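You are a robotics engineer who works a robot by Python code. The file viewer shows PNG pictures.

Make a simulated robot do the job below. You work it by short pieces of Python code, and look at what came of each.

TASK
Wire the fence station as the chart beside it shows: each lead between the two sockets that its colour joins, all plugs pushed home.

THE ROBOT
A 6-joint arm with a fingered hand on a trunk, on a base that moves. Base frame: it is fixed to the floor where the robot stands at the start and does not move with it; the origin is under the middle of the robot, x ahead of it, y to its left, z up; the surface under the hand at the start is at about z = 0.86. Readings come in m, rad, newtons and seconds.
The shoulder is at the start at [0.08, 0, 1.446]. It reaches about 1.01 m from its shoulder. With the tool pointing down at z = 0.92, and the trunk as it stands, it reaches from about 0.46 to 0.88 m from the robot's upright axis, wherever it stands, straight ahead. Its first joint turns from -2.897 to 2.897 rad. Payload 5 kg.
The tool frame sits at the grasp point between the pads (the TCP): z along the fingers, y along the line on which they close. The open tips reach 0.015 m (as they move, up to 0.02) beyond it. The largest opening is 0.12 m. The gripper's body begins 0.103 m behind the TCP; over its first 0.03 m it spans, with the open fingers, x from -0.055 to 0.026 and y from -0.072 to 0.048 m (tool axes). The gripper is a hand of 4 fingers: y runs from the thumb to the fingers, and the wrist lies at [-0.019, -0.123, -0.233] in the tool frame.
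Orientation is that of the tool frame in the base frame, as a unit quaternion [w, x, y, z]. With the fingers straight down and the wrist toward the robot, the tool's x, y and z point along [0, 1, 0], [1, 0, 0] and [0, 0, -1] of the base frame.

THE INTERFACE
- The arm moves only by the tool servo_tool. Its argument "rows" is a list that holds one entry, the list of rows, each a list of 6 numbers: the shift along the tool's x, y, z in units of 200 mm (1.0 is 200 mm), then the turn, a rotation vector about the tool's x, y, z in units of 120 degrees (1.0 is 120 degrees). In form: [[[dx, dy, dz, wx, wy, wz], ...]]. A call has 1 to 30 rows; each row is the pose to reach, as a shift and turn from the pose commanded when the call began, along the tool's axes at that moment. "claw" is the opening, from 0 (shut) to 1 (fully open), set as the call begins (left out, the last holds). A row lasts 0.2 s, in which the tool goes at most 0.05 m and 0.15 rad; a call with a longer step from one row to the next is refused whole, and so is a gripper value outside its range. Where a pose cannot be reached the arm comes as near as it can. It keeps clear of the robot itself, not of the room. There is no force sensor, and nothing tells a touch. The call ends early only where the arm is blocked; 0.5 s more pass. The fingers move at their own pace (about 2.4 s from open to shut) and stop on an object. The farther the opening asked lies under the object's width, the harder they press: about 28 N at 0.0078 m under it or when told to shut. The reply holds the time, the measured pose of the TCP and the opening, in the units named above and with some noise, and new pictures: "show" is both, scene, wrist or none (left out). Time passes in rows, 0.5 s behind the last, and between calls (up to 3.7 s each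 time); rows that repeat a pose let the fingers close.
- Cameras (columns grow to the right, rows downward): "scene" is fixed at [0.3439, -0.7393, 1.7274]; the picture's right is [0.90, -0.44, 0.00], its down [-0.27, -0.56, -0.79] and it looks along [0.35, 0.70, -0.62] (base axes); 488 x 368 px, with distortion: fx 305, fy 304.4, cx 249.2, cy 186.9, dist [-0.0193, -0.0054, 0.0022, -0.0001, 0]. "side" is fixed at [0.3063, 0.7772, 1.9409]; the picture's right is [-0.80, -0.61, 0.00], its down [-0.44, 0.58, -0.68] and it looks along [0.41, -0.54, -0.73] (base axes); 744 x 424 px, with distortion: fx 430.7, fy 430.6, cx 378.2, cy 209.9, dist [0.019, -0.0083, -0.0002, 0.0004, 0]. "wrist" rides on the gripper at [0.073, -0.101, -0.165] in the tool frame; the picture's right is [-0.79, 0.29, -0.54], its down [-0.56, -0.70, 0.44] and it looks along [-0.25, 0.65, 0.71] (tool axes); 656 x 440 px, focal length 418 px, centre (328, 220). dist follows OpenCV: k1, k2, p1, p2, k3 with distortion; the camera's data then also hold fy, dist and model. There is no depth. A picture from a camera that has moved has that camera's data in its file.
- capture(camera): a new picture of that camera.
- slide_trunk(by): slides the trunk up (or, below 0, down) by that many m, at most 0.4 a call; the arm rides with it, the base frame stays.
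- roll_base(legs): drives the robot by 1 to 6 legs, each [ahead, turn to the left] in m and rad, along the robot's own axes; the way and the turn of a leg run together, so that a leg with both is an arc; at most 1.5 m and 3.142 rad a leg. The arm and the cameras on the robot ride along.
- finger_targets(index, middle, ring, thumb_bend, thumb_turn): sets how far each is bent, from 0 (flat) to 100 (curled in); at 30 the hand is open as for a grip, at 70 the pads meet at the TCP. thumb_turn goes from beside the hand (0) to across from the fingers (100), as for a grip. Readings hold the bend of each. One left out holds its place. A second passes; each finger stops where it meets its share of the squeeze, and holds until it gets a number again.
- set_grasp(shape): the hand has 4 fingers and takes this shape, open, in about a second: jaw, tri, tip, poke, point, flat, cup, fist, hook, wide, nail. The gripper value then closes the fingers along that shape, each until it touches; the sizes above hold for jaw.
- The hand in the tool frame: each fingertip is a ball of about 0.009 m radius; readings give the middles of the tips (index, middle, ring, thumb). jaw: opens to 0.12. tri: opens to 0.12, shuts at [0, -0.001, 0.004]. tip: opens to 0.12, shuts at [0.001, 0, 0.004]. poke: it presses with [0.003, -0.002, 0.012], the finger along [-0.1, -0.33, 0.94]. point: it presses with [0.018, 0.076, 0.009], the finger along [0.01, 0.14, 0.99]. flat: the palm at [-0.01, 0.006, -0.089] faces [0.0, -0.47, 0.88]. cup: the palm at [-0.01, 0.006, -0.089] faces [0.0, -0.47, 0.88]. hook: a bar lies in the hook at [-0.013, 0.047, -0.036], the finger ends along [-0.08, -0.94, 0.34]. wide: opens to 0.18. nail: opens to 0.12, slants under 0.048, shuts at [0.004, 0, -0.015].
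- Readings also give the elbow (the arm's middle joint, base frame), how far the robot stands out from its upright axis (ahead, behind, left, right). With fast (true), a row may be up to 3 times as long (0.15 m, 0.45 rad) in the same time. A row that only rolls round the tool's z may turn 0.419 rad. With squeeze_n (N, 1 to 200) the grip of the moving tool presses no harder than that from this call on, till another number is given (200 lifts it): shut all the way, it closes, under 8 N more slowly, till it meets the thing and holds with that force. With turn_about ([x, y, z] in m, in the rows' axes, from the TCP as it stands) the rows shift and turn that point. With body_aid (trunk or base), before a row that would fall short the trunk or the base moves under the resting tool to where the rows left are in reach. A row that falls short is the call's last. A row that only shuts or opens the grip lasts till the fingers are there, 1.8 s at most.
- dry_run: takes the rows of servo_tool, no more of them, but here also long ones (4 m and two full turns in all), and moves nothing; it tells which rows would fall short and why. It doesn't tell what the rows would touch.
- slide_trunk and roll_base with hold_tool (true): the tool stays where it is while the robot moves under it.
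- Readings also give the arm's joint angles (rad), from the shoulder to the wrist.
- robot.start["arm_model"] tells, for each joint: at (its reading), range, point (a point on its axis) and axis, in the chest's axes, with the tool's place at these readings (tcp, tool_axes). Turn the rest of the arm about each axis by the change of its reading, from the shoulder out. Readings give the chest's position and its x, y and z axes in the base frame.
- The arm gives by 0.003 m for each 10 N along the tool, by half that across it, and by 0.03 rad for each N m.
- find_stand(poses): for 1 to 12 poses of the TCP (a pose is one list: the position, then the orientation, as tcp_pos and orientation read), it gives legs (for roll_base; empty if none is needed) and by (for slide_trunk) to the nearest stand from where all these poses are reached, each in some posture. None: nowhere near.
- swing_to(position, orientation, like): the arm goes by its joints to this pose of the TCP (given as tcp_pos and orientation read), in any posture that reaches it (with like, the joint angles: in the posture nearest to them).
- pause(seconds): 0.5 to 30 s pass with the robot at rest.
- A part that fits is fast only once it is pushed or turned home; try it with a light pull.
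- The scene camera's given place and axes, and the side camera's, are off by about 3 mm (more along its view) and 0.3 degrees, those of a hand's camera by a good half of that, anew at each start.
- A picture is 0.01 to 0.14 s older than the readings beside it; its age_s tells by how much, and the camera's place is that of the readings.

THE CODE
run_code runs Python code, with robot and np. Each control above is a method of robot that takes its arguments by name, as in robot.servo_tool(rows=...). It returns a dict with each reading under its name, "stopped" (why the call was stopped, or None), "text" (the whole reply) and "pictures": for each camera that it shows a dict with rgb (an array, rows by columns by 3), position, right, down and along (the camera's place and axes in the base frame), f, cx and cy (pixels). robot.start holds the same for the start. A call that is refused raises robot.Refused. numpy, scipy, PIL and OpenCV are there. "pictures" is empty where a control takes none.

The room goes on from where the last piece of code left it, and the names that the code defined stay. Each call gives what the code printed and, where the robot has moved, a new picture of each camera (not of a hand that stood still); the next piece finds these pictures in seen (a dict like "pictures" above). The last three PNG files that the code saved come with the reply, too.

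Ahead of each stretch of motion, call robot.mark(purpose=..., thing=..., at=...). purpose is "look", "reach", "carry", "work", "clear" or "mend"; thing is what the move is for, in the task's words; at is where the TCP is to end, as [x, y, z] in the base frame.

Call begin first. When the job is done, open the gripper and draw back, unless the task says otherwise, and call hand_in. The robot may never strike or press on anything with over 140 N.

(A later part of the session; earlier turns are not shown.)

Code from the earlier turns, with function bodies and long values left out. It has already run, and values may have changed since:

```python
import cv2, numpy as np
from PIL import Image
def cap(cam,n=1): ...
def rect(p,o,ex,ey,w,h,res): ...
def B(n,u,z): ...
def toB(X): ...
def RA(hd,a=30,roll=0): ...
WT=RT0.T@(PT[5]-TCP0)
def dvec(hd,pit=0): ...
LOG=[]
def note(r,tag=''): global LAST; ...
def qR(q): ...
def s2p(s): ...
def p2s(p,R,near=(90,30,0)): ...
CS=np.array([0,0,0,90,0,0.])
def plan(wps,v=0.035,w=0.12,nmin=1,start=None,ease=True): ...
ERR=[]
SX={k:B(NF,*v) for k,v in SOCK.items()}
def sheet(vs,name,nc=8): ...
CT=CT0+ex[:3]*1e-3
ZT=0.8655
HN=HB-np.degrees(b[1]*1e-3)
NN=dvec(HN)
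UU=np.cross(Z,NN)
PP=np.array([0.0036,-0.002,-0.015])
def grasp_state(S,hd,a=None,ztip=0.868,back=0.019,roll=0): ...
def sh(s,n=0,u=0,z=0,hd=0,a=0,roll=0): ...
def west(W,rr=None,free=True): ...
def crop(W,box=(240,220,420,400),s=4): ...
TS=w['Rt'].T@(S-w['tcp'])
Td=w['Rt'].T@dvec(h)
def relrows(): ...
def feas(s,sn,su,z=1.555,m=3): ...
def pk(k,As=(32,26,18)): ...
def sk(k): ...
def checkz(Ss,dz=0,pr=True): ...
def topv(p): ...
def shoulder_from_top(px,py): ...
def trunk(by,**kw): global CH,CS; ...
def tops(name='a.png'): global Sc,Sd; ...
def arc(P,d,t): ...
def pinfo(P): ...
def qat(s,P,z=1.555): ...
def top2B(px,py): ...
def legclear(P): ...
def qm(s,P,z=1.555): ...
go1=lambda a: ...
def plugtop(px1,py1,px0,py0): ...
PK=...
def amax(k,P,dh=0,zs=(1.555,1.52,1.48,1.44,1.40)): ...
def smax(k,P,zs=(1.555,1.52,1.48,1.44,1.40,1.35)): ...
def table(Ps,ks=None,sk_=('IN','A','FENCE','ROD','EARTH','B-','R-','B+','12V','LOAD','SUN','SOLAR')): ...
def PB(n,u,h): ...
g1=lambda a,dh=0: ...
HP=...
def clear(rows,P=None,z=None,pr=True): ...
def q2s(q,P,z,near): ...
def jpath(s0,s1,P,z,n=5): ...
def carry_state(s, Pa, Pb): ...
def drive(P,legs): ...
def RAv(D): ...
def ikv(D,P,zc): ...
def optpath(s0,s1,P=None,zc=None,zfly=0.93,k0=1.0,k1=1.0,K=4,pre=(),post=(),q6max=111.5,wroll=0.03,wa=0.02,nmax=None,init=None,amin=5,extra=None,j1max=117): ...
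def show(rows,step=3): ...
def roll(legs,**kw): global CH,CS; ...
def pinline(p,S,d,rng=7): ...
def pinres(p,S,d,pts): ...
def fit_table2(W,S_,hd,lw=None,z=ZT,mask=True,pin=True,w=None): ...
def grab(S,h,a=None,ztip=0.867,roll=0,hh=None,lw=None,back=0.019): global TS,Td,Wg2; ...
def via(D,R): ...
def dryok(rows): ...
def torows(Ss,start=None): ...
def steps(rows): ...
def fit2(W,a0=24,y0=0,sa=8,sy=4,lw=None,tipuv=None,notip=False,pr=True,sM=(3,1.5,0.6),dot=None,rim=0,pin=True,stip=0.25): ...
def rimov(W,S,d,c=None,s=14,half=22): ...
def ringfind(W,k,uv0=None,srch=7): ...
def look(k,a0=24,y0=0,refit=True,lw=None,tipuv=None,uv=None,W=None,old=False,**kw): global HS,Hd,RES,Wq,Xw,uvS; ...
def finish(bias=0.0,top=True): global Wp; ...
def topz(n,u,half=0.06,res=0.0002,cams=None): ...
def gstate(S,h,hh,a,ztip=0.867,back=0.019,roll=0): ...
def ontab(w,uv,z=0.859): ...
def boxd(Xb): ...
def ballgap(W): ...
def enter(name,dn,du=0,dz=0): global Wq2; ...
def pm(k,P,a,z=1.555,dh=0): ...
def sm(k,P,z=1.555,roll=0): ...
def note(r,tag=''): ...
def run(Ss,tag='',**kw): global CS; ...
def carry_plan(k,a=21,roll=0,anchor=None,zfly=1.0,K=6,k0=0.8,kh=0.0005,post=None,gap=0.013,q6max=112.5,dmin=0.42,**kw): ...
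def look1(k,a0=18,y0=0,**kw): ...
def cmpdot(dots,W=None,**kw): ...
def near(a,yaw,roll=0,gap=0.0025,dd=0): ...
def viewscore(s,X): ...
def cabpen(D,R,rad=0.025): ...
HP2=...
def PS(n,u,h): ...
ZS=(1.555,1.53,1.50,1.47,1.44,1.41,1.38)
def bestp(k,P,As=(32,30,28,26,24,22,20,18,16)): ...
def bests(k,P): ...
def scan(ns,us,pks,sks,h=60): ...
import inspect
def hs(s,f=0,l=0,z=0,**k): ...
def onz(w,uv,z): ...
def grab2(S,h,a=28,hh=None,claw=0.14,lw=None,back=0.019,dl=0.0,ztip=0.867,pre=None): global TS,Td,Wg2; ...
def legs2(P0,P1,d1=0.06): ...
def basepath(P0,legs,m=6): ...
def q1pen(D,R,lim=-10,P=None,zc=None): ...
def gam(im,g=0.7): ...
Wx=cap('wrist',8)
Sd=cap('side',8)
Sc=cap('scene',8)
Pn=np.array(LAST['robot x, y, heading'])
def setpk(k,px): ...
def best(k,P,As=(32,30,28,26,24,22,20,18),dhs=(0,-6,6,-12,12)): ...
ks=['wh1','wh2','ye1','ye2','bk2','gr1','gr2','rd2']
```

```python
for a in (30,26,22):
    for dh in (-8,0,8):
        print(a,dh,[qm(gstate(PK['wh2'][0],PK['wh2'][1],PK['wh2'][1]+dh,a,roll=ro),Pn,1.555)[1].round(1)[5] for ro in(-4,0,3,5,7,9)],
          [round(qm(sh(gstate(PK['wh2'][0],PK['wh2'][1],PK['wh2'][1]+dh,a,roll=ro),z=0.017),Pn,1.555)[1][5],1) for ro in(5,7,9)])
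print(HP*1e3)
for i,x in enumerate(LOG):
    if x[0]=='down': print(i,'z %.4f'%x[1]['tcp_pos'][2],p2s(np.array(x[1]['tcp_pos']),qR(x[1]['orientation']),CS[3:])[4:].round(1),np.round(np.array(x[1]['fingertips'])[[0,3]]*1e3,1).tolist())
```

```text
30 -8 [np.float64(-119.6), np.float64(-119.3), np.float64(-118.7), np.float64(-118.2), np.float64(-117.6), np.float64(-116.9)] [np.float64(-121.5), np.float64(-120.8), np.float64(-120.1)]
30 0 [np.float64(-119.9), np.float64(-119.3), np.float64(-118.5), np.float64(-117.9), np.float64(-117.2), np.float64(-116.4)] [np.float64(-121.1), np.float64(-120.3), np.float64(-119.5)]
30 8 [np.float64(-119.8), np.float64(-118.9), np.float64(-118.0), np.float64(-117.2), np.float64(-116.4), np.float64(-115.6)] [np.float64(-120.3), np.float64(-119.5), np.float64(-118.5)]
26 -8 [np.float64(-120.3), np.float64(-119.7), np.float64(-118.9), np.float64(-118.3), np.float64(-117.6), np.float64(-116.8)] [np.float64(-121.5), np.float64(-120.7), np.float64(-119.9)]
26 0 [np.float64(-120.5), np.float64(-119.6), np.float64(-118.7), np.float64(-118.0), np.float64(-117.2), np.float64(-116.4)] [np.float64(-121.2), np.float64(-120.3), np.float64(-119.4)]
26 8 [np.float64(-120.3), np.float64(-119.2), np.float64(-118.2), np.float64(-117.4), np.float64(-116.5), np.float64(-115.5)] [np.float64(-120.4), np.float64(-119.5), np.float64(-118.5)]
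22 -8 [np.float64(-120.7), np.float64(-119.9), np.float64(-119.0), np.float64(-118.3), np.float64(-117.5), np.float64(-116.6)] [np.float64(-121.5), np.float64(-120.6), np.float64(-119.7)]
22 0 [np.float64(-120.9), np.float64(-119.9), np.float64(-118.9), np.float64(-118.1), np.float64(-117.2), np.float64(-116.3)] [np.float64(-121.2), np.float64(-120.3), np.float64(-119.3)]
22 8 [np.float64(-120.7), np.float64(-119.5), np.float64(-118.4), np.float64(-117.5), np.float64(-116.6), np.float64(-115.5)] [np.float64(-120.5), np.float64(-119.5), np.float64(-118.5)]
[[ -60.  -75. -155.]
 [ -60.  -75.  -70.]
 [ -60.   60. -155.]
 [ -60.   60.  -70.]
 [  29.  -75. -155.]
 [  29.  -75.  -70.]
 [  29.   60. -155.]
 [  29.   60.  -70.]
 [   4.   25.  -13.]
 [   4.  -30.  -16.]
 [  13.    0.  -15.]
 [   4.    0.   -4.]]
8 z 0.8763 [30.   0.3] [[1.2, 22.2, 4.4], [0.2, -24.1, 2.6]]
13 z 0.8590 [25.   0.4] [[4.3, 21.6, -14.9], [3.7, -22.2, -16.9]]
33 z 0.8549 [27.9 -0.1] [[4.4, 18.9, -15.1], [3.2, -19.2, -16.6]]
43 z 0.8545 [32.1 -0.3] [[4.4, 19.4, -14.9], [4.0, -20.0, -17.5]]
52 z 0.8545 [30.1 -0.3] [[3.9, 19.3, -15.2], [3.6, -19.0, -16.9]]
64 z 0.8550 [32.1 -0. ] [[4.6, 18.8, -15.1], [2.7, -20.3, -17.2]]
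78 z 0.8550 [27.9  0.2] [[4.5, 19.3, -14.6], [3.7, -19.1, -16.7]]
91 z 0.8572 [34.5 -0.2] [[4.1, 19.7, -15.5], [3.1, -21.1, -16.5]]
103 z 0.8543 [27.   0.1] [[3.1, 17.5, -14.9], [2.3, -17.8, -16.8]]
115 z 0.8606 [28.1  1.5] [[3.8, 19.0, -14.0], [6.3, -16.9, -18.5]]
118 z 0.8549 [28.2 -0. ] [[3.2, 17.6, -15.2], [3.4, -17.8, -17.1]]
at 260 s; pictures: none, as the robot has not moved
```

```python
def hang(k,du=0.0,n1=0.735):
    u=toB(SX[k])[1]
    return [B(0.86,u,1.129),B(0.83,u,1.129),B(0.79,u+0.1*du,1.11),B(0.765,u+0.3*du,1.07),B(0.75,u+0.6*du,1.02),B(n1,u+du,0.96)]
OBS={'or':hang('FENCE',0.045)}
def obsd(D,R,P=None,zc=None):
    P=np.array(LAST['robot x, y, heading']) if P is None else P
    q,d,_,el=ikv(D,P,LAST['chest position'][2] if zc is None else zc)
    O=np.array(sum(OBS.values(),[]));wr=D[:,:3]+R@WT
    pts=[(wr,0.068),(D[:,:3]+R@(WT*0.72+np.array([0,0.01,0])),0.045),(D[:,:3]+R@CT,0.022),(D[:,:3]+R@((CT+WT)/2),0.02)]+[(wr+(el-wr)*f,0.052) for f in(0.2,0.4)]+[(D[:,:3]+R@h,0.012) for h in HP2]
    return np.min([np.linalg.norm(p[:,None]-O[None],axis=2).min(1)-r_ for p,r_ in pts],0)
def obspen(D,R,m=0.015,P=None,zc=None):
    far=np.minimum(np.minimum(np.linalg.norm(D[:,:3]-D[0,:3],axis=1),np.linalg.norm(D[:,:3]-D[-1,:3],axis=1))/0.06,1)**2
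    return np.maximum(m*far-obsd(D,R,P,zc),0)*300
def elpen(D,R,P=None,dmin=0.29):
    P=np.array(LAST['robot x, y, heading']) if P is None else P
    s=P[:2]+0.08*np.array([np.cos(P[2]),np.sin(P[2])]);wr=D[:,:3]+R@WT
    return np.maximum(dmin-np.linalg.norm(wr[:,:2]-s,axis=1),0)*200
def chk(rows,P=None,zc=None):
    out=clear(rows,P,zc);Rr=np.array([RA(*s[3:]) for s in rows]);print('cord gap mm',(obsd(np.array(rows),Rr,P,zc)*1e3).round().astype(int).tolist());print('margins',out[:,0].round().astype(int).tolist(),'steps',np.round(steps(rows),3));return out
q_,d_,_,el_=ikv(np.array([CS]),Pn,1.554);print(el_,LAST['elbow'] if 'elbow' in LAST else [k for k in LAST])
for a in (32,30,28):
    print(a,[(round(qm(gstate(PK['wh1'][0],PK['wh1'][1],PK['wh1'][1]+dh,a),Pn,1.554)[0],1),round(pm('wh1',Pn,a,1.554,dh),1)) for dh in(0,3,6,9)])
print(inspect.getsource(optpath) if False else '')
```

```text
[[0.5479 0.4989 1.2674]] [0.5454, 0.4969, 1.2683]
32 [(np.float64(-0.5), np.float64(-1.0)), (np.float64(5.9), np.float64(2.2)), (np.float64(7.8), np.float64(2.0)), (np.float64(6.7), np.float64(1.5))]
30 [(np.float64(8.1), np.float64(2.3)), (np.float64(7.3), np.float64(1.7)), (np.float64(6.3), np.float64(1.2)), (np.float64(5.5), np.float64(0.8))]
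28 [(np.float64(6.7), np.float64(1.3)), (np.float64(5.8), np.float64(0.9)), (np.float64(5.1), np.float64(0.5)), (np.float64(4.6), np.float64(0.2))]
at 260 s; pictures: none, as the robot has not moved
```

```python
hh=PK['wh1'][1]+1;g=gstate(*PK['wh1'],hh,30);s1=hs(g,z=0.019,f=0.004)
rel=relrows();s0=sh(CS,n=-0.04,z=0.016)
ex=lambda D,R:np.r_[obspen(D,R),elpen(D,R)]
wps=optpath(s0,s1,zfly=0.915,k0=0.1,k1=0.8,K=6,pre=[sh(s0,n=-0.04,z=0.005,hd=4)],post=[hs(s1,z=0.008,hd=-2)],q6max=113.5,extra=ex)
rows=np.vstack([rel,plan([s0]+list(wps),start=rel[-1],v=0.04,w=0.14)]);out=chk(rows);show(rows,2);print(dryok(rows))
```

```text
rows 38 joint margin -0.5(row 35) hand 14 cam 25 wrist 81 | over table hand 43 cam 191 q [  42.   -6.    0.   27.  -43. -115. -150.] [ 93.  40.   0. 103.  42. -53. 143.]
cord gap mm [339, 339, 338, 337, 330, 318, 306, 295, 286, 277, 270, 264, 260, 257, 255, 239, 214, 190, 166, 143, 123, 107, 95, 88, 85, 76, 58, 35, 16, 12, 16, 23, 32, 43, 54, 51, 46, 44]
margins [21, 24, 26, 22, 20, 23, 28, 33, 39, 45, 51, 56, 60, 57, 52, 48, 44, 41, 38, 35, 29, 23, 18, 13, 9, 6, 3, 1, 1, 2, 3, 2, 1, 0, 0, 0, 0, 1] steps [0.039 0.156]
    [0.865 0.626 0.959] [-2. 27.  2.]
    [0.849 0.626 0.968] [-2. 27.  2.]
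    [0.794 0.625 0.978] [ 3. 27.  2.]
    [0.771 0.615 0.974] [19. 27.  1.]
    [0.755 0.604 0.968] [34. 27.  1.]
    [0.74  0.593 0.961] [50. 27.  1.]
    [0.725 0.582 0.955] [65. 28.  1.]
    [0.71  0.571 0.949] [81. 29.  1.]
    [0.694 0.559 0.943] [96. 30.  2.]
    [0.679 0.547 0.937] [111.  31.   4.]
    [0.664 0.532 0.932] [127.  33.   7.]
    [0.65  0.512 0.926] [142.  35.  10.]
    [0.636 0.484 0.921] [157.  38.  14.]
    [0.624 0.423 0.918] [173.  42.  15.]
    [0.617 0.347 0.917] [186.  43.  12.]
    [0.613 0.307 0.91 ] [201.  42.   9.]
    [0.611 0.293 0.9  ] [215.  38.   6.]
    [0.609 0.288 0.889] [230.  34.   3.]
    [0.608 0.283 0.876] [242.  31.   0.]
    [0.608 0.283 0.871] [245.  30.   0.]
True
at 260 s; pictures: scene, wrist, side
```

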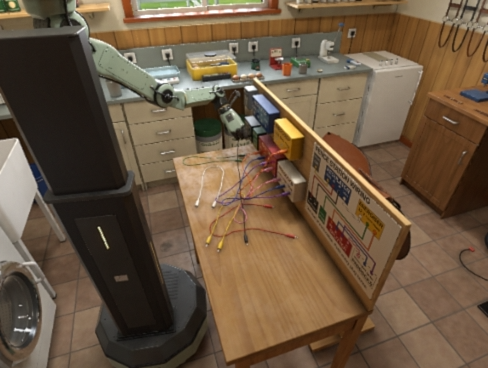

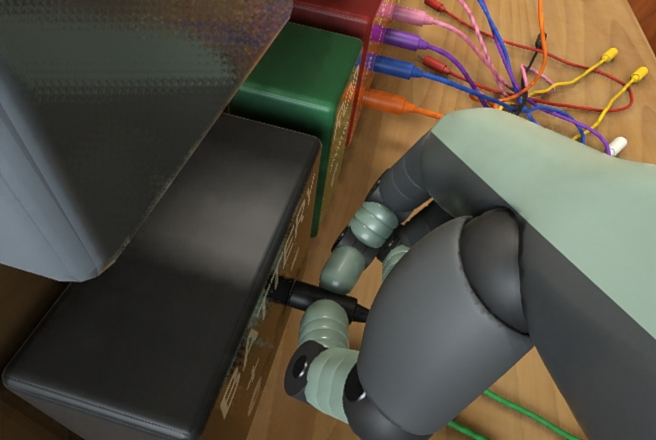

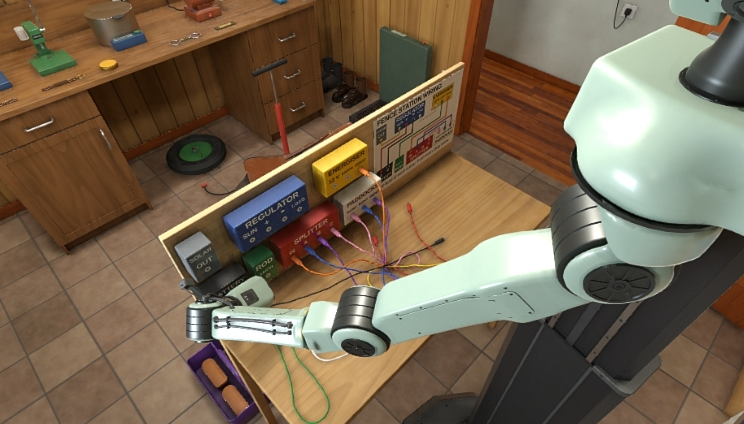

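```python
g=gstate(*PK['wh1'],hh,31);s1=hs(g,z=0.0175,f=0.005)
wps=optpath(s0,s1,zfly=0.912,k0=0.1,k1=0.8,K=6,pre=[sh(s0,n=-0.04,z=0.005,hd=4)],post=[hs(s1,z=0.006,hd=-4,a=1.5,l=0.002)],q6max=113,extra=ex,init=None)
rows=np.vstack([rel,plan([s0]+list(wps),start=rel[-1],v=0.04,w=0.132)]);out=chk(rows);show(rows[-14:],2)
ok=dryok(rows) and out[:,0].min()>0.3 and steps(rows)[1]<0.149
print(ok)
if ok:
    robot.mark(purpose='clear',thing='black lead, first plug',at=rel[-1][:3].tolist())
    r=run(rows[:3],'release',claw=0.15,squeeze_n=200)
    robot.mark(purpose='reach',thing='white lead, first plug',at=g[:3].tolist())
    r=run(rows[3:],'fly')
    cap('wrist');Wg=cap('wrist',3);S1,hd1,im=fit_table2(Wg,*PK['wh1'],lw=0.8);sheet([crop(Wg,(220,220,440,440),s=3),im],'g.png');tops()
```

```text
rows 39 joint margin 1.7(row 35) hand 14 cam 25 wrist 82 | over table hand 40 cam 190 q [  42.   -5.    0.   27.  -43. -113. -149.] [ 93.  40.   0. 103.  45. -53. 143.]
cord gap mm [339, 339, 338, 337, 330, 317, 305, 294, 283, 274, 266, 259, 254, 249, 246, 236, 211, 186, 161, 136, 112, 91, 72, 59, 51, 46, 40, 30, 17, 13, 16, 23, 31, 41, 51, 55, 48, 44, 44]
margins [21, 24, 26, 22, 20, 23, 28, 33, 39, 44, 50, 55, 60, 57, 52, 48, 44, 40, 37, 35, 33, 27, 22, 18, 14, 11, 8, 5, 3, 2, 2, 2, 2, 2, 2, 2, 2, 2, 2] steps [0.039 0.148]
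    [0.647 0.464 0.913] [159.  41.  10.]
    [0.629 0.408 0.914] [174.  44.  11.]
    [0.613 0.344 0.918] [188.  45.  10.]
    [0.608 0.313 0.911] [203.  43.   8.]
    [0.607 0.298 0.9  ] [217.  39.   5.]
    [0.608 0.289 0.886] [230.  35.   2.]
    [0.608 0.282 0.873] [243.  32.   0.]
    [0.607 0.282 0.87 ] [245.  31.   0.]
True
release t 261.7 stop None tcpB [0.8507 0.6245 0.9689] open 0.0188 q [ 46.  36.   0.  48. -43. -89. 140.] chest [0.2246 0.3231 1.5538]
   errB mm [ 1.7 -1.3  0.7] deg [ 0.24 -0.01 -0.15] tips [[3.3, 18.9, -13.4], [1.9, -18.6, -15.0]]
fly t 266.4 stop None tcpB [0.6827 0.522  0.932 ] open 0.0188 q [ 89.   7.   0.  84.  44. -82. -30.] chest [0.2241 0.3231 1.5537]
   errB mm [ 1.  -0.5 -0.3] deg [ 0.17  0.03 -0.11] tips [[3.3, 18.9, -13.4], [1.9, -18.6, -15.0]]
fly t 270.7 stop None tcpB [0.6093 0.2798 0.8694] open 0.0188 q [  86.   32.    0.   36.  -11. -112. -149.] chest [0.2244 0.323  1.5538]
   errB mm [ 1.8 -1.9 -0.4] deg [-0.08 -0.22 -0.16] tips [[3.3, 18.9, -13.4], [1.9, -18.6, -15.0]]
[(809, [-5.8, -3.5, 228.6]), (208, [-0.1, 2.3, 230.6])]
plug [0.5996 0.2684 0.8655] hd rel 236.2
at 271 s; pictures: scene, wrist, side, g.png, a.png
```

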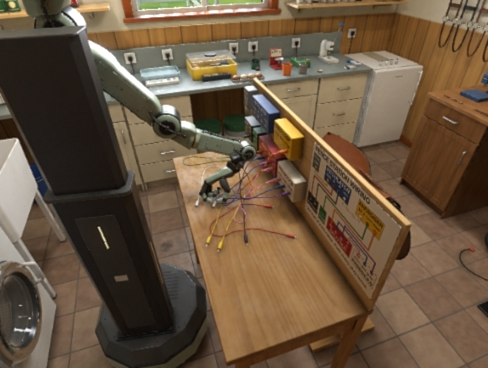

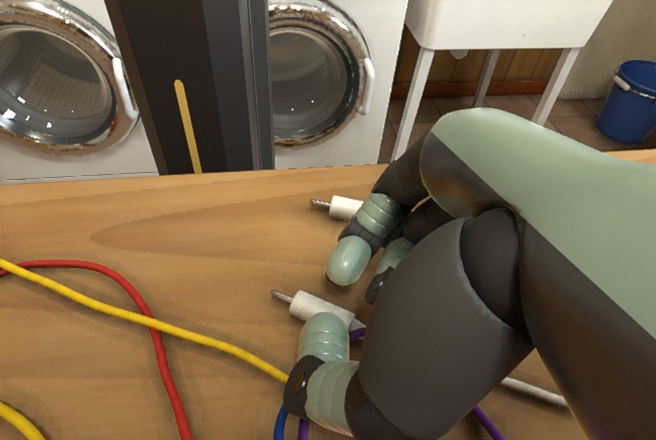

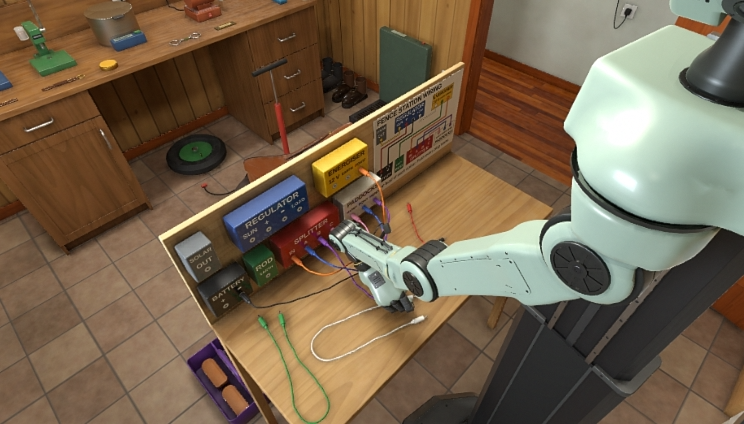

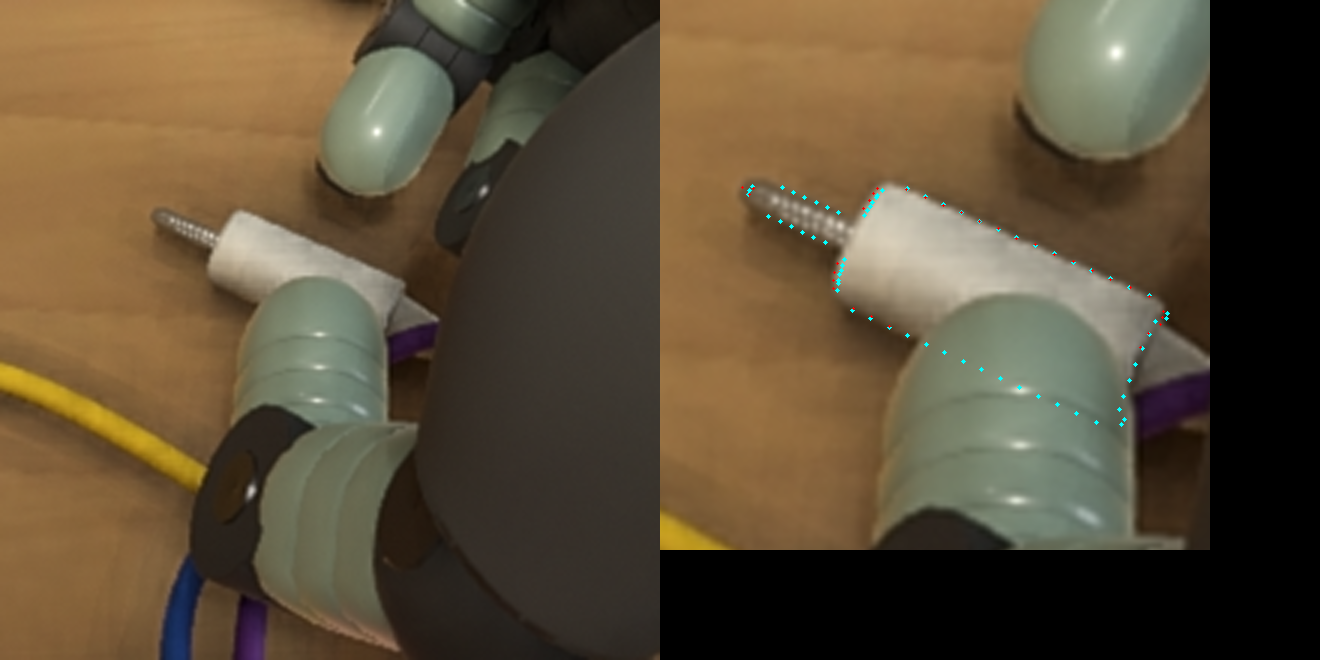

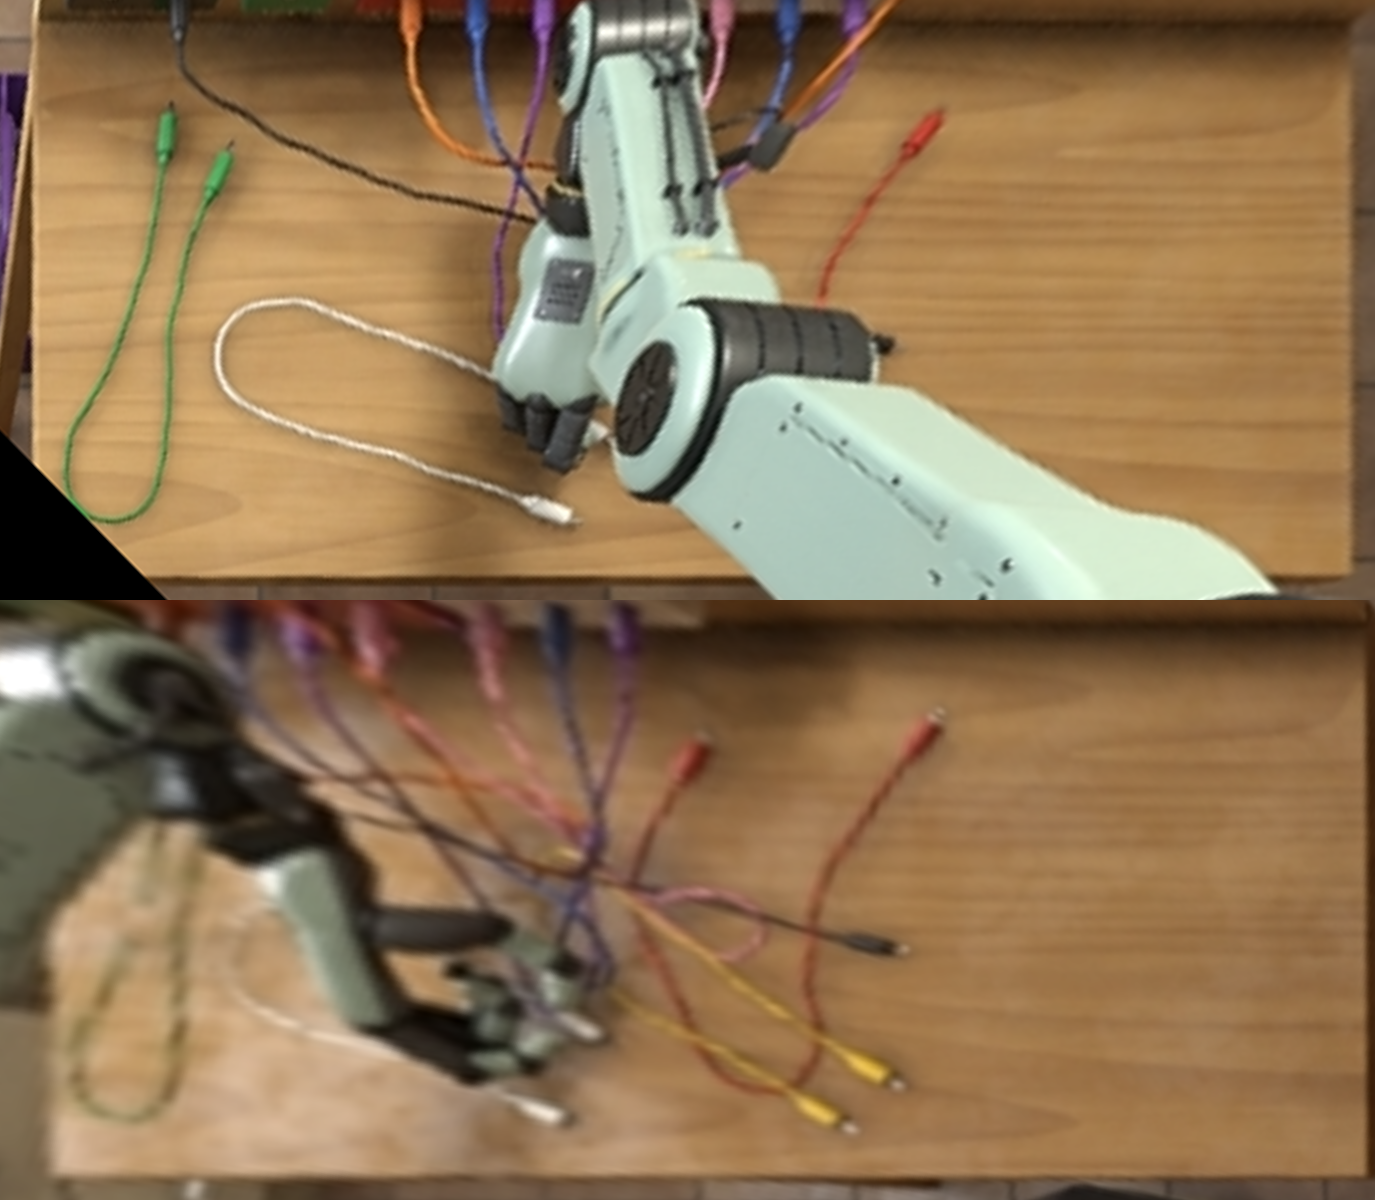

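```python
def topw(W,c,zp=0.865,half=0.075,res=0.0002,w=None):
    w=west(W) if w is None else w
    o=B(c[0]+half,c[1]+half,zp);im=rect(w,o,-UU,-NN,2*half,2*half,res).copy()
    return im,(lambda X:(int(round((c[1]+half-toB(X)[1])/res)),int(round((c[0]+half-toB(X)[0])/res))))
def foot(im,f,s,col=(255,0,0)):
    p,R=s2p(s)
    for t,r_ in[((3.3,18.9,-13.4),8),((1.9,-18.6,-15),8.5),((2,-38,-22),11)]:
        cv2.circle(im,f(p+R@(np.array(t)*1e-3)),int(r_/0.2),col,1)
c=(0.62,0.28)
gs=gstate(S1,hd1,HN+242,31)
a,f=topw(Wg,c);foot(a,f,gs)
wx=dict(Wx);b=rect(wx,B(c[0]+0.075,c[1]+0.075,0.865),-UU,-NN,0.15,0.15,0.0002).copy();foot(b,f,gs)
Sc=cap('scene',8);d=rect(Sc,B(c[0]+0.075,c[1]+0.075,0.865),-UU,-NN,0.15,0.15,0.0002).copy();foot(d,f,gs)
sheet([a,b],'g.png')
```

```text
at 271 s; pictures: g.png
```

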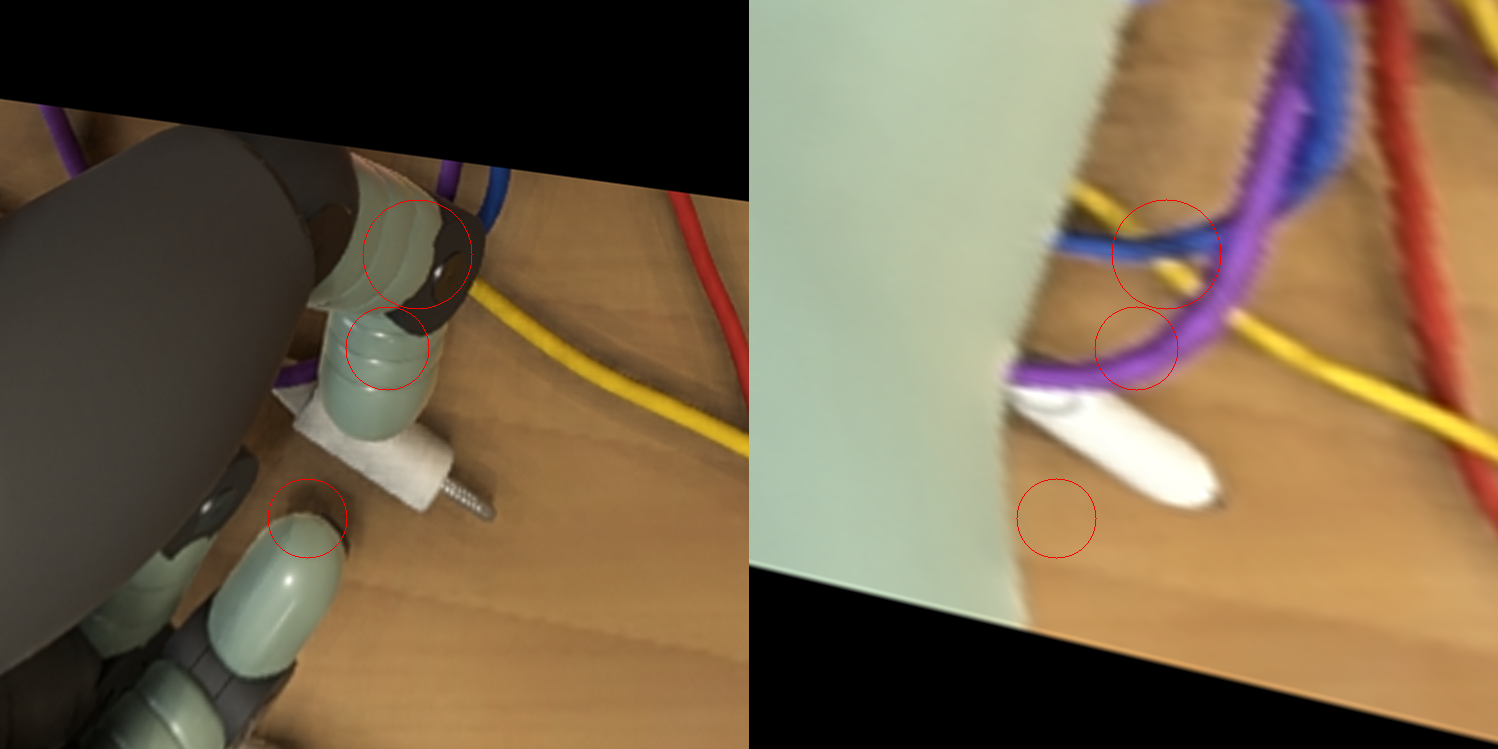

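```python
w0=west(Wg);off=w0['tcp']-CS[:3];off[2]=0
hh=HN+240
X=S1-off*0.6-dvec(hd1)*0.009+dvec(hh+90)*(-0.0012)
ga=grasp_state(X+dvec(hh)*0.019,hh,a=31,ztip=0.867+0.007)
rowsA=plan([ga],v=0.008)
rowsB=np.array([hs(ga,f=0.003,l=-0.001,z=0.0005),hs(ga,f=0.011,l=-0.006,z=0.001,hd=-1),hs(ga,f=0.020,l=-0.011,z=0.001,hd=-2),hs(ga,f=0.027,l=-0.015,z=0.0005,hd=-3)])
o1=chk(rowsA);o2=chk(rowsB)
gs=hs(rowsB[-1],f=-0.010,z=-0.0075);print(qm(gs,Pn,1.554),qm(sh(gs,z=0.009),Pn,1.554))
print(dryok(np.vstack([rowsA,rowsB,gs])))
```

```text
rows 4 joint margin 2.2(row 0) hand 153 cam 179 wrist 109 | over table hand 29 cam 179 q [  86.   31.    0.   32.  -11. -113. -149.] [  88.   32.    0.   36.   -9. -110. -146.]
cord gap mm [42, 41, 41, 41]
margins [2, 3, 4, 5] steps [0.006 0.028]
rows 4 joint margin 0.1(row 3) hand 157 cam 191 wrist 114 | over table hand 30 cam 180 q [  88.   27.    0.   34.  -10. -115. -147.] [  91.   32.    0.   42.   -9. -111. -147.]
cord gap mm [42, 40, 31, 24]
margins [4, 2, 1, 0] steps [0.018 0.081]
(np.float64(2.882968286923173), array([  90.0702,   28.7083,    0.    ,   37.3347,   -8.4881, -112.117 , -145.7024])) (np.float64(0.17868284643701315), array([  90.0702,   27.3728,    0.    ,   41.405 ,   -8.6651, -114.8213, -146.147 ]))
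True
at 271 s; pictures: scene, wrist, side
```

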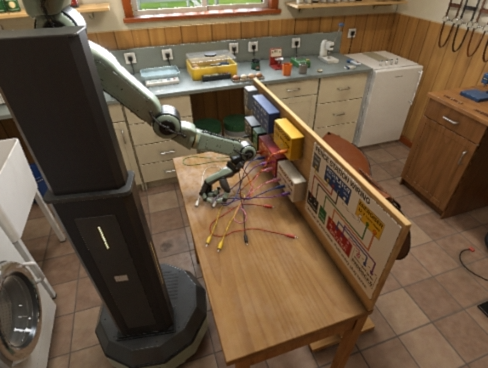

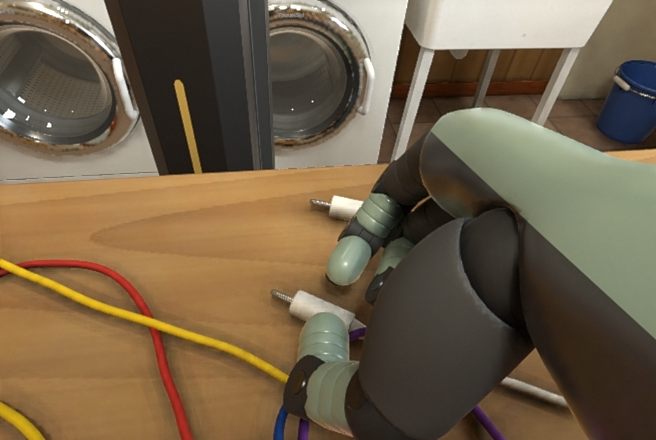

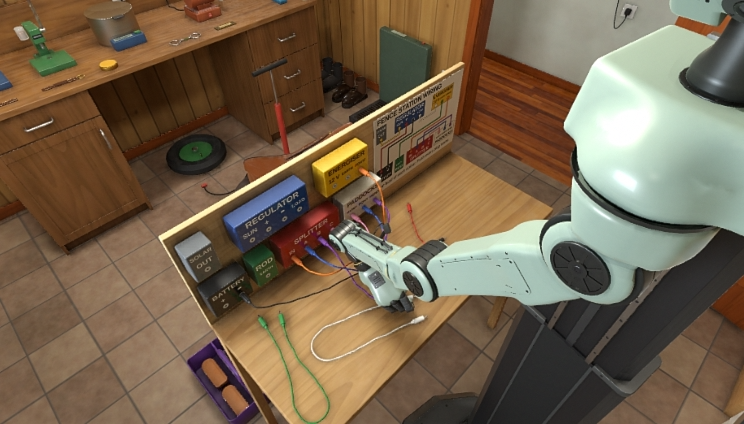

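```python
ga=grasp_state(X+dvec(hh)*0.019,hh,a=31,ztip=0.867+0.0055)
rowsA=plan([ga],v=0.008)
r=run(rowsA,'down');Wg1=cap('wrist',1)
r=run([CS.copy()],'close5',claw=0.0,squeeze_n=5)
cap('wrist');Wg2=cap('wrist',3);sheet([crop(Wg1,s=4),crop(Wg2,s=4)],'g.png')
```

```text
down t 271.8 stop None tcpB [0.6024 0.2747 0.8588] open 0.0189 q [  88.   33.    0.   30.   -9. -109. -146.] chest [0.2234 0.3247 1.5544]
   errB mm [4.2 0.7 1. ] deg [-0.26 -0.38  0.17] tips [[3.3, 18.9, -13.4], [2.3, -18.7, -16.6]]
close5 t 273.3 stop None tcpB [0.6019 0.2734 0.859 ] open 0.0048 q [  88.   33.    0.   30.   -9. -109. -146.] chest [0.2233 0.324  1.5544]
   errB mm [ 3.8 -0.6  1.2] deg [-0.3  -0.58  0.07] tips [[6.1, 9.6, -14.6], [2.6, -16.8, -16.7]]
at 273 s; pictures: scene, wrist, side, g.png
```

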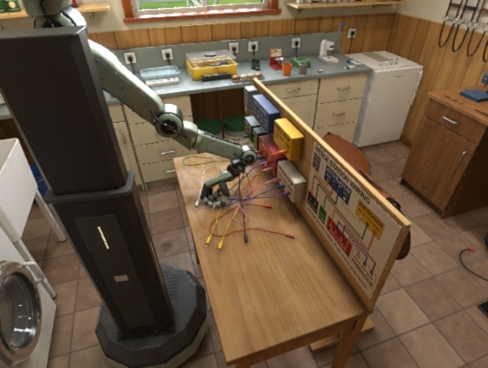

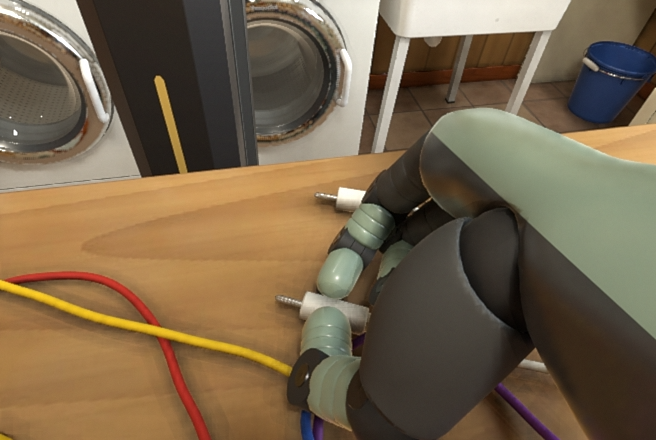

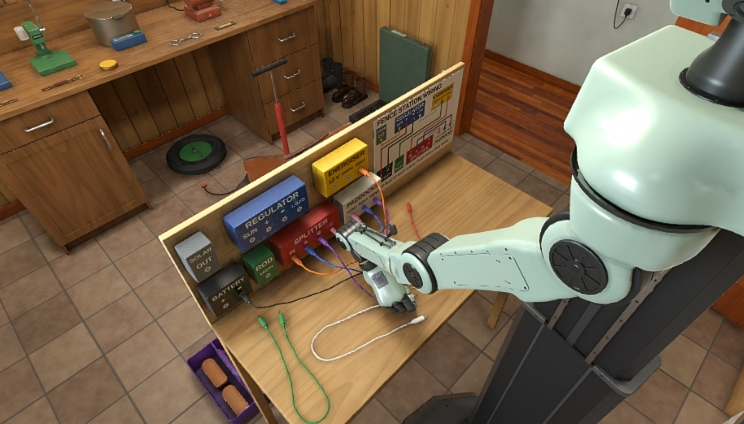

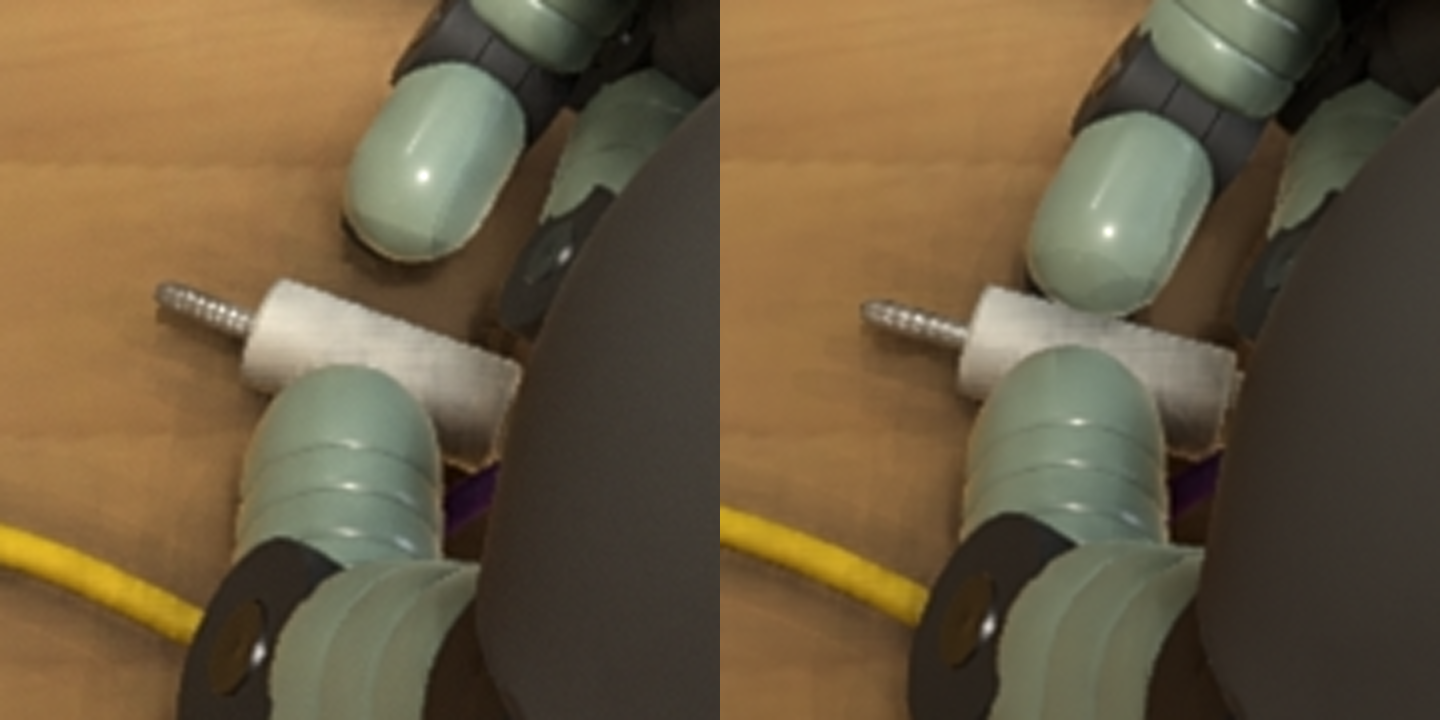

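```python
ga=CS.copy()
rowsB=np.array([hs(ga,z=0.0025),hs(ga,f=0.004,l=-0.001,z=0.003),hs(ga,f=0.012,l=-0.005,z=0.003,hd=-1),hs(ga,f=0.021,l=-0.009,z=0.0025,hd=-2.5),hs(ga,f=0.027,l=-0.012,z=0.002,hd=-4)])
o2=chk(rowsB)
robot.mark(purpose='work',thing='white lead, first plug: draw it from under the purple cord',at=rowsB[-1][:3].tolist())
r=run(rowsB,'slide')
cap('wrist');Wg=cap('wrist',3);S0=CS[:3]+dvec(CS[3])*0.002;w=west(Wg);S0=onz(w,(303,305),ZT)
S1,hd1,im=fit_table2(Wg,S0,CS[3]+3,lw=0.8);sheet([crop(Wg,(220,220,440,440),s=3),im],'g.png')
```

```text
rows 5 joint margin 1.2(row 4) hand 155 cam 189 wrist 111 | over table hand 30 cam 180 q [  88.   28.    0.   32.  -10. -114. -147.] [  92.   33.    0.   40.   -9. -110. -146.]
cord gap mm [41, 42, 39, 28, 20]
margins [5, 4, 3, 2, 1] steps [0.01  0.026]
slide t 274.8 stop None tcpB [0.5763 0.2553 0.8588] open 0.0037 q [  92.   28.    0.   40.   -9. -114. -147.] chest [0.2237 0.3241 1.5544]
   errB mm [ 2.2 -1.5 -1. ] deg [ 0.17 -0.16 -0.09] tips [[4.7, 9.1, -14.0], [2.7, -15.9, -16.1]]
[(841, [-0.7, 0.8, 227.3]), (839, [-0.7, 0.7, 227.3])]
plug [0.5723 0.2471 0.8655] hd rel 234.8
at 275 s; pictures: scene, wrist, side, g.png
```

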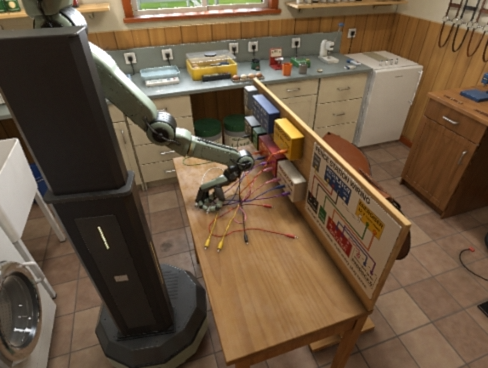

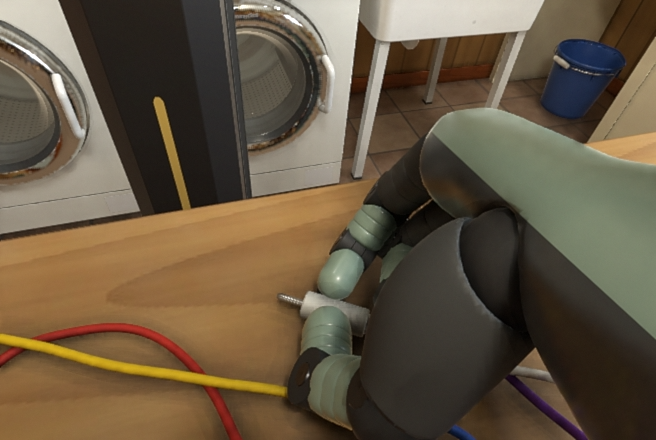

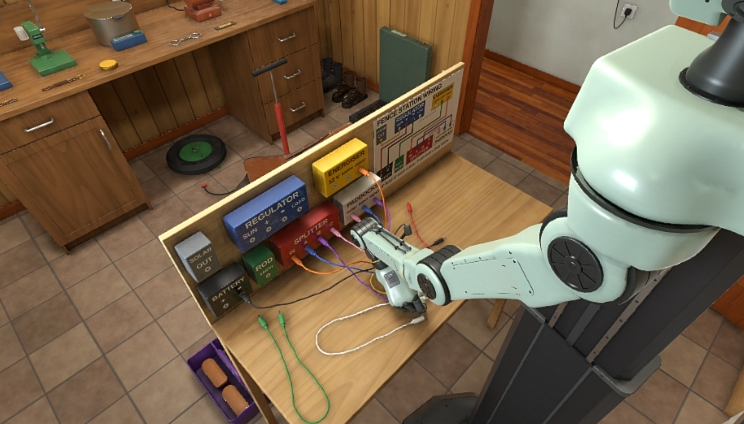

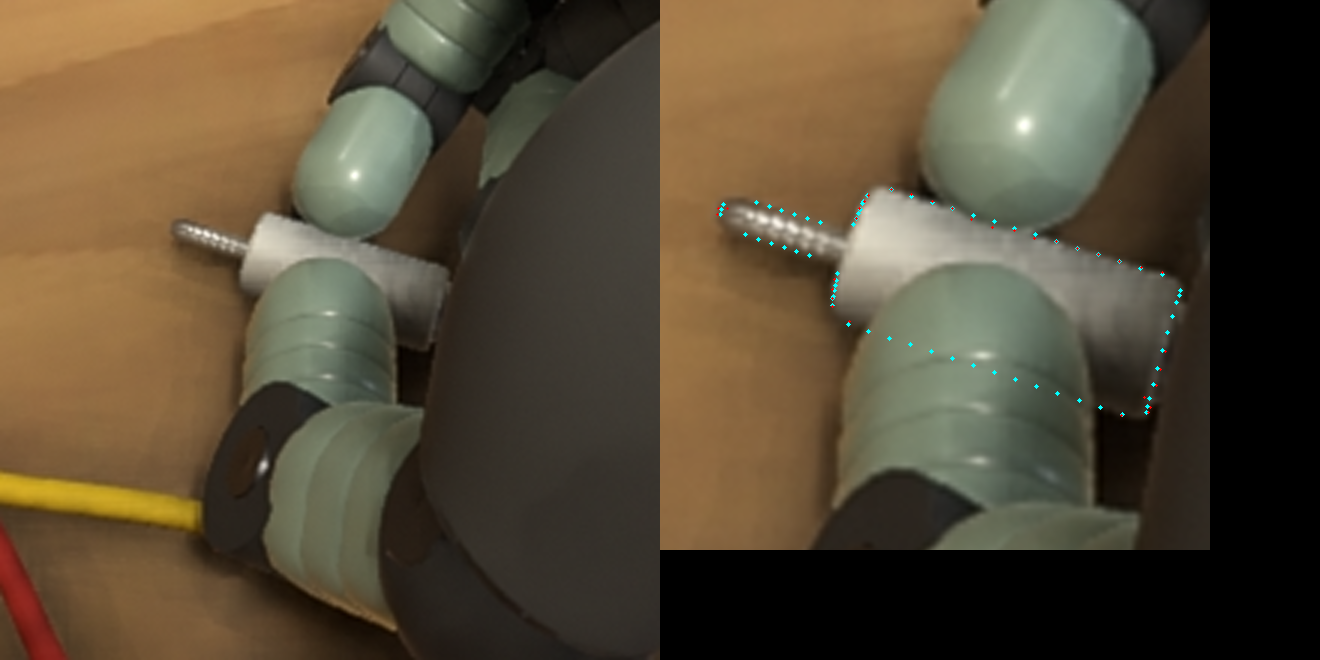

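```python
def grab2(S,h,a=28,hh=None,claw=0.14,lw=None,back=0.019,dl=0.0,ztip=0.867,f0=0.0):
    global TS,Td,Wg2
    w0=west(Wg);off=w0['tcp']-CS[:3];off[2]=0
    hh=h if hh is None else hh
    X=S-off*0.5-dvec(h)*back+dvec(hh+90)*dl
    gs=grasp_state(X+dvec(hh)*0.019,hh,a=a,ztip=ztip)
    rows=np.array([hs(gs,z=0.0075,f=f0),hs(gs,z=0.007,f=f0*0.3),hs(gs,z=0.003),gs]);assert clear(rows)[:,0].min()>0.5
    r=run(rows,'down',claw=claw)
    Wg1=cap('wrist',1)
    e=toB(ERR[-1][:3])
    if e[2]>0.0045: sheet([crop(Wg1,s=3)],'g.png');print('HIGH');return
    r=run([CS.copy()],'close5',claw=0.0,squeeze_n=5);print(r['bend'])
    Wg2=cap('wrist',1);Wg2=cap('wrist',3)
    w=west(Wg2)
    S,h,im=fit_table2(Wg2,S,(h+hh)/2,lw=lw)
    TS=w['Rt'].T@(S-w['tcp']);Td=w['Rt'].T@dvec(h);print('S',TS*1e3,'M',(TS-0.018*Td)*1e3,np.degrees([np.arctan2(Td[2],Td[0]),np.arcsin(Td[1])]),'tcp z',w['tcp'][2],'PP z',(w['tcp']+w['Rt']@PP)[2])
    sheet([crop(Wg1,s=3),crop(Wg2,s=3),im],'g.png')
robot.mark(purpose='reach',thing='white lead, first plug',at=gstate(S1,hd1,HN+235.5,30)[:3].tolist())
grab2(S1,hd1,a=30,hh=HN+235.5,claw=0.15,lw=0.8,f0=0.008)
```

```text
rows 4 joint margin 0.8(row 0) hand 170 cam 213 wrist 129 | over table hand 24 cam 172 q [  92.   28.    0.   36.   -9. -114. -147.] [  92.   30.    0.   41.   -8. -111. -146.]
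down t 276.1 stop None tcpB [0.5788 0.2597 0.8539] open 0.0256 q [  92.   29.    0.   37.   -8. -112. -146.] chest [0.2227 0.3227 1.5544]
   errB mm [ 0.4 -0.8  1.7] deg [-0.09 -0.26  0.  ] tips [[4.2, 18.7, -15.7], [4.3, -22.3, -16.9]]
close5 t 276.9 stop None tcpB [0.581  0.2593 0.8542] open 0.0183 q [  92.   30.    0.   37.   -8. -112. -146.] chest [0.2251 0.3234 1.5543]
   errB mm [ 2.7 -1.2  2. ] deg [-0.1  -0.3  -0.14] tips [[4.4, 14.8, -15.5], [4.0, -20.3, -17.6]]
[74.0, 97.0, 99.0, 48.0, 100.0]
[(217, [1.4, 1.3, 222.2]), (26, [-5.9, 2.5, 214.7])]
plug [0.5736 0.2486 0.8655] hd rel 229.8
S [17.7898 -0.834  -3.0007] M [  2.2375  -2.552  -11.8988] [29.7757  5.477 ] tcp z 0.8540569558331865 PP z 0.868867306537751
at 277 s; pictures: scene, wrist, side, g.png
```

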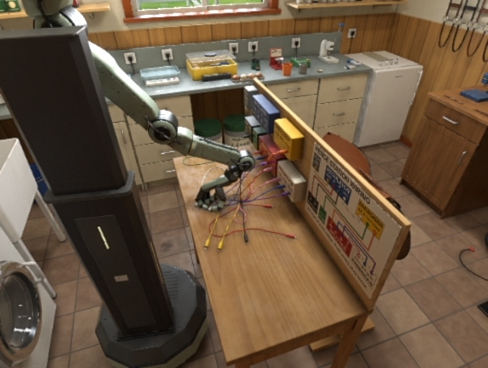

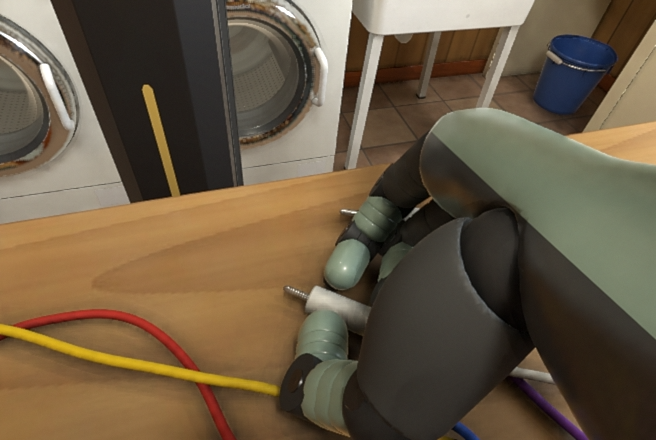

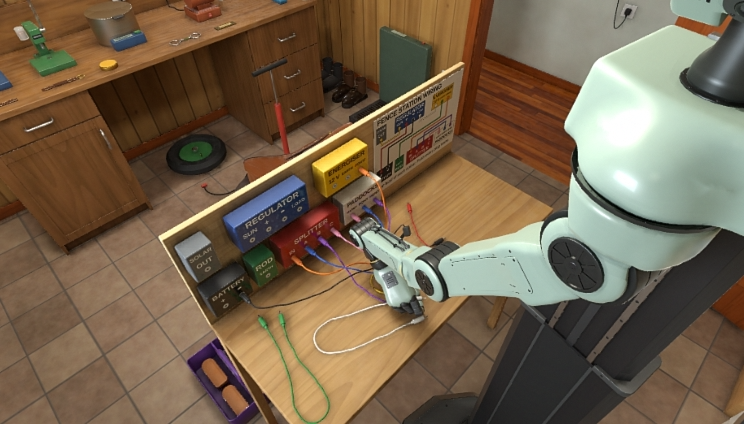

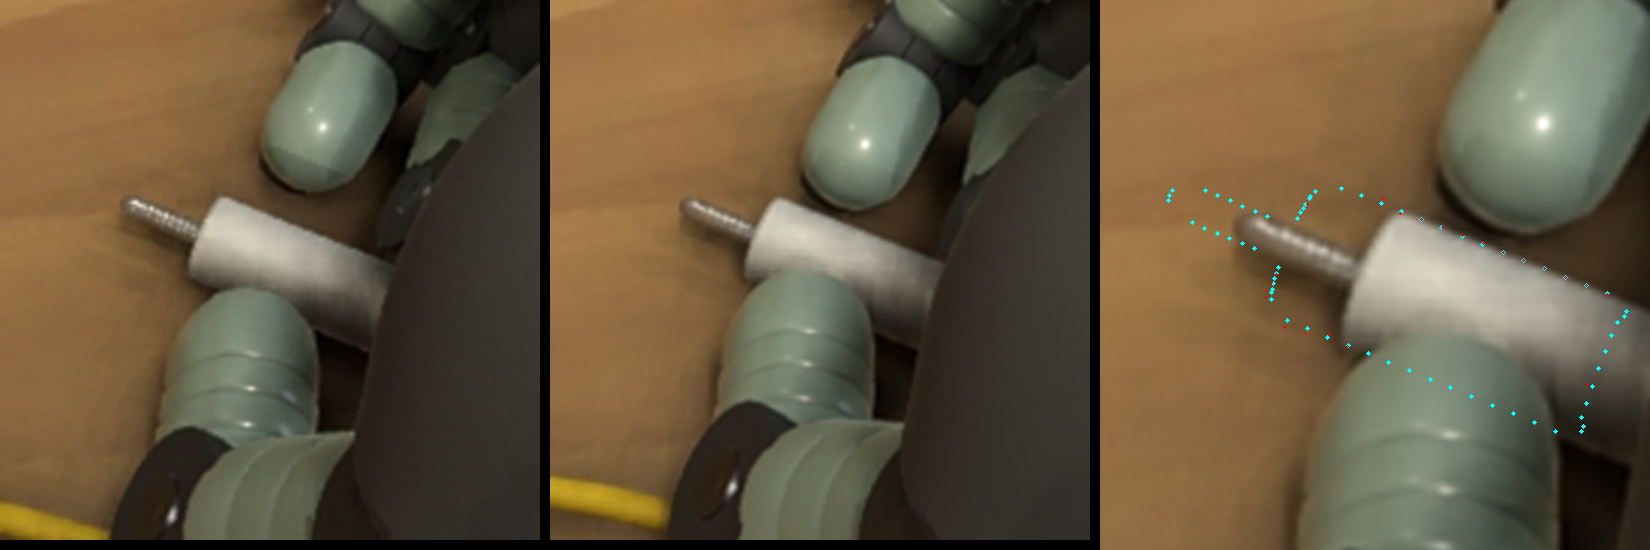

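```python
Wg=cap('wrist',4);w=west(Wg);S0=onz(w,(311,298),ZT)
S1,hd1,im=fit_table2(Wg,S0,HN+228,lw=0.8)
c=(0.60,0.27);gs=gstate(S1,hd1,HN+233,30)
a,f=topw(Wg,c);foot(a,f,gs)
b=rect(wx,B(c[0]+0.075,c[1]+0.075,0.865),-UU,-NN,0.15,0.15,0.0002).copy();foot(b,f,gs)
Sc=cap('scene',8);d=rect(Sc,B(c[0]+0.075,c[1]+0.075,0.865),-UU,-NN,0.15,0.15,0.0002).copy();foot(d,f,gs)
sheet([a,b,d,im],'g.png',2);print(LAST['fingertips'])
```

```text
[(894, [-1.3, 0.9, 221.1]), (891, [-1.3, 0.9, 221.1])]
plug [0.5768 0.2552 0.8655] hd rel 228.6
[[0.0044, 0.0148, -0.0155], [-0.0109, -0.0036, -0.0632], [-0.0325, -0.0076, -0.0715], [0.004, -0.0203, -0.0176]]
at 277 s; pictures: g.png
```

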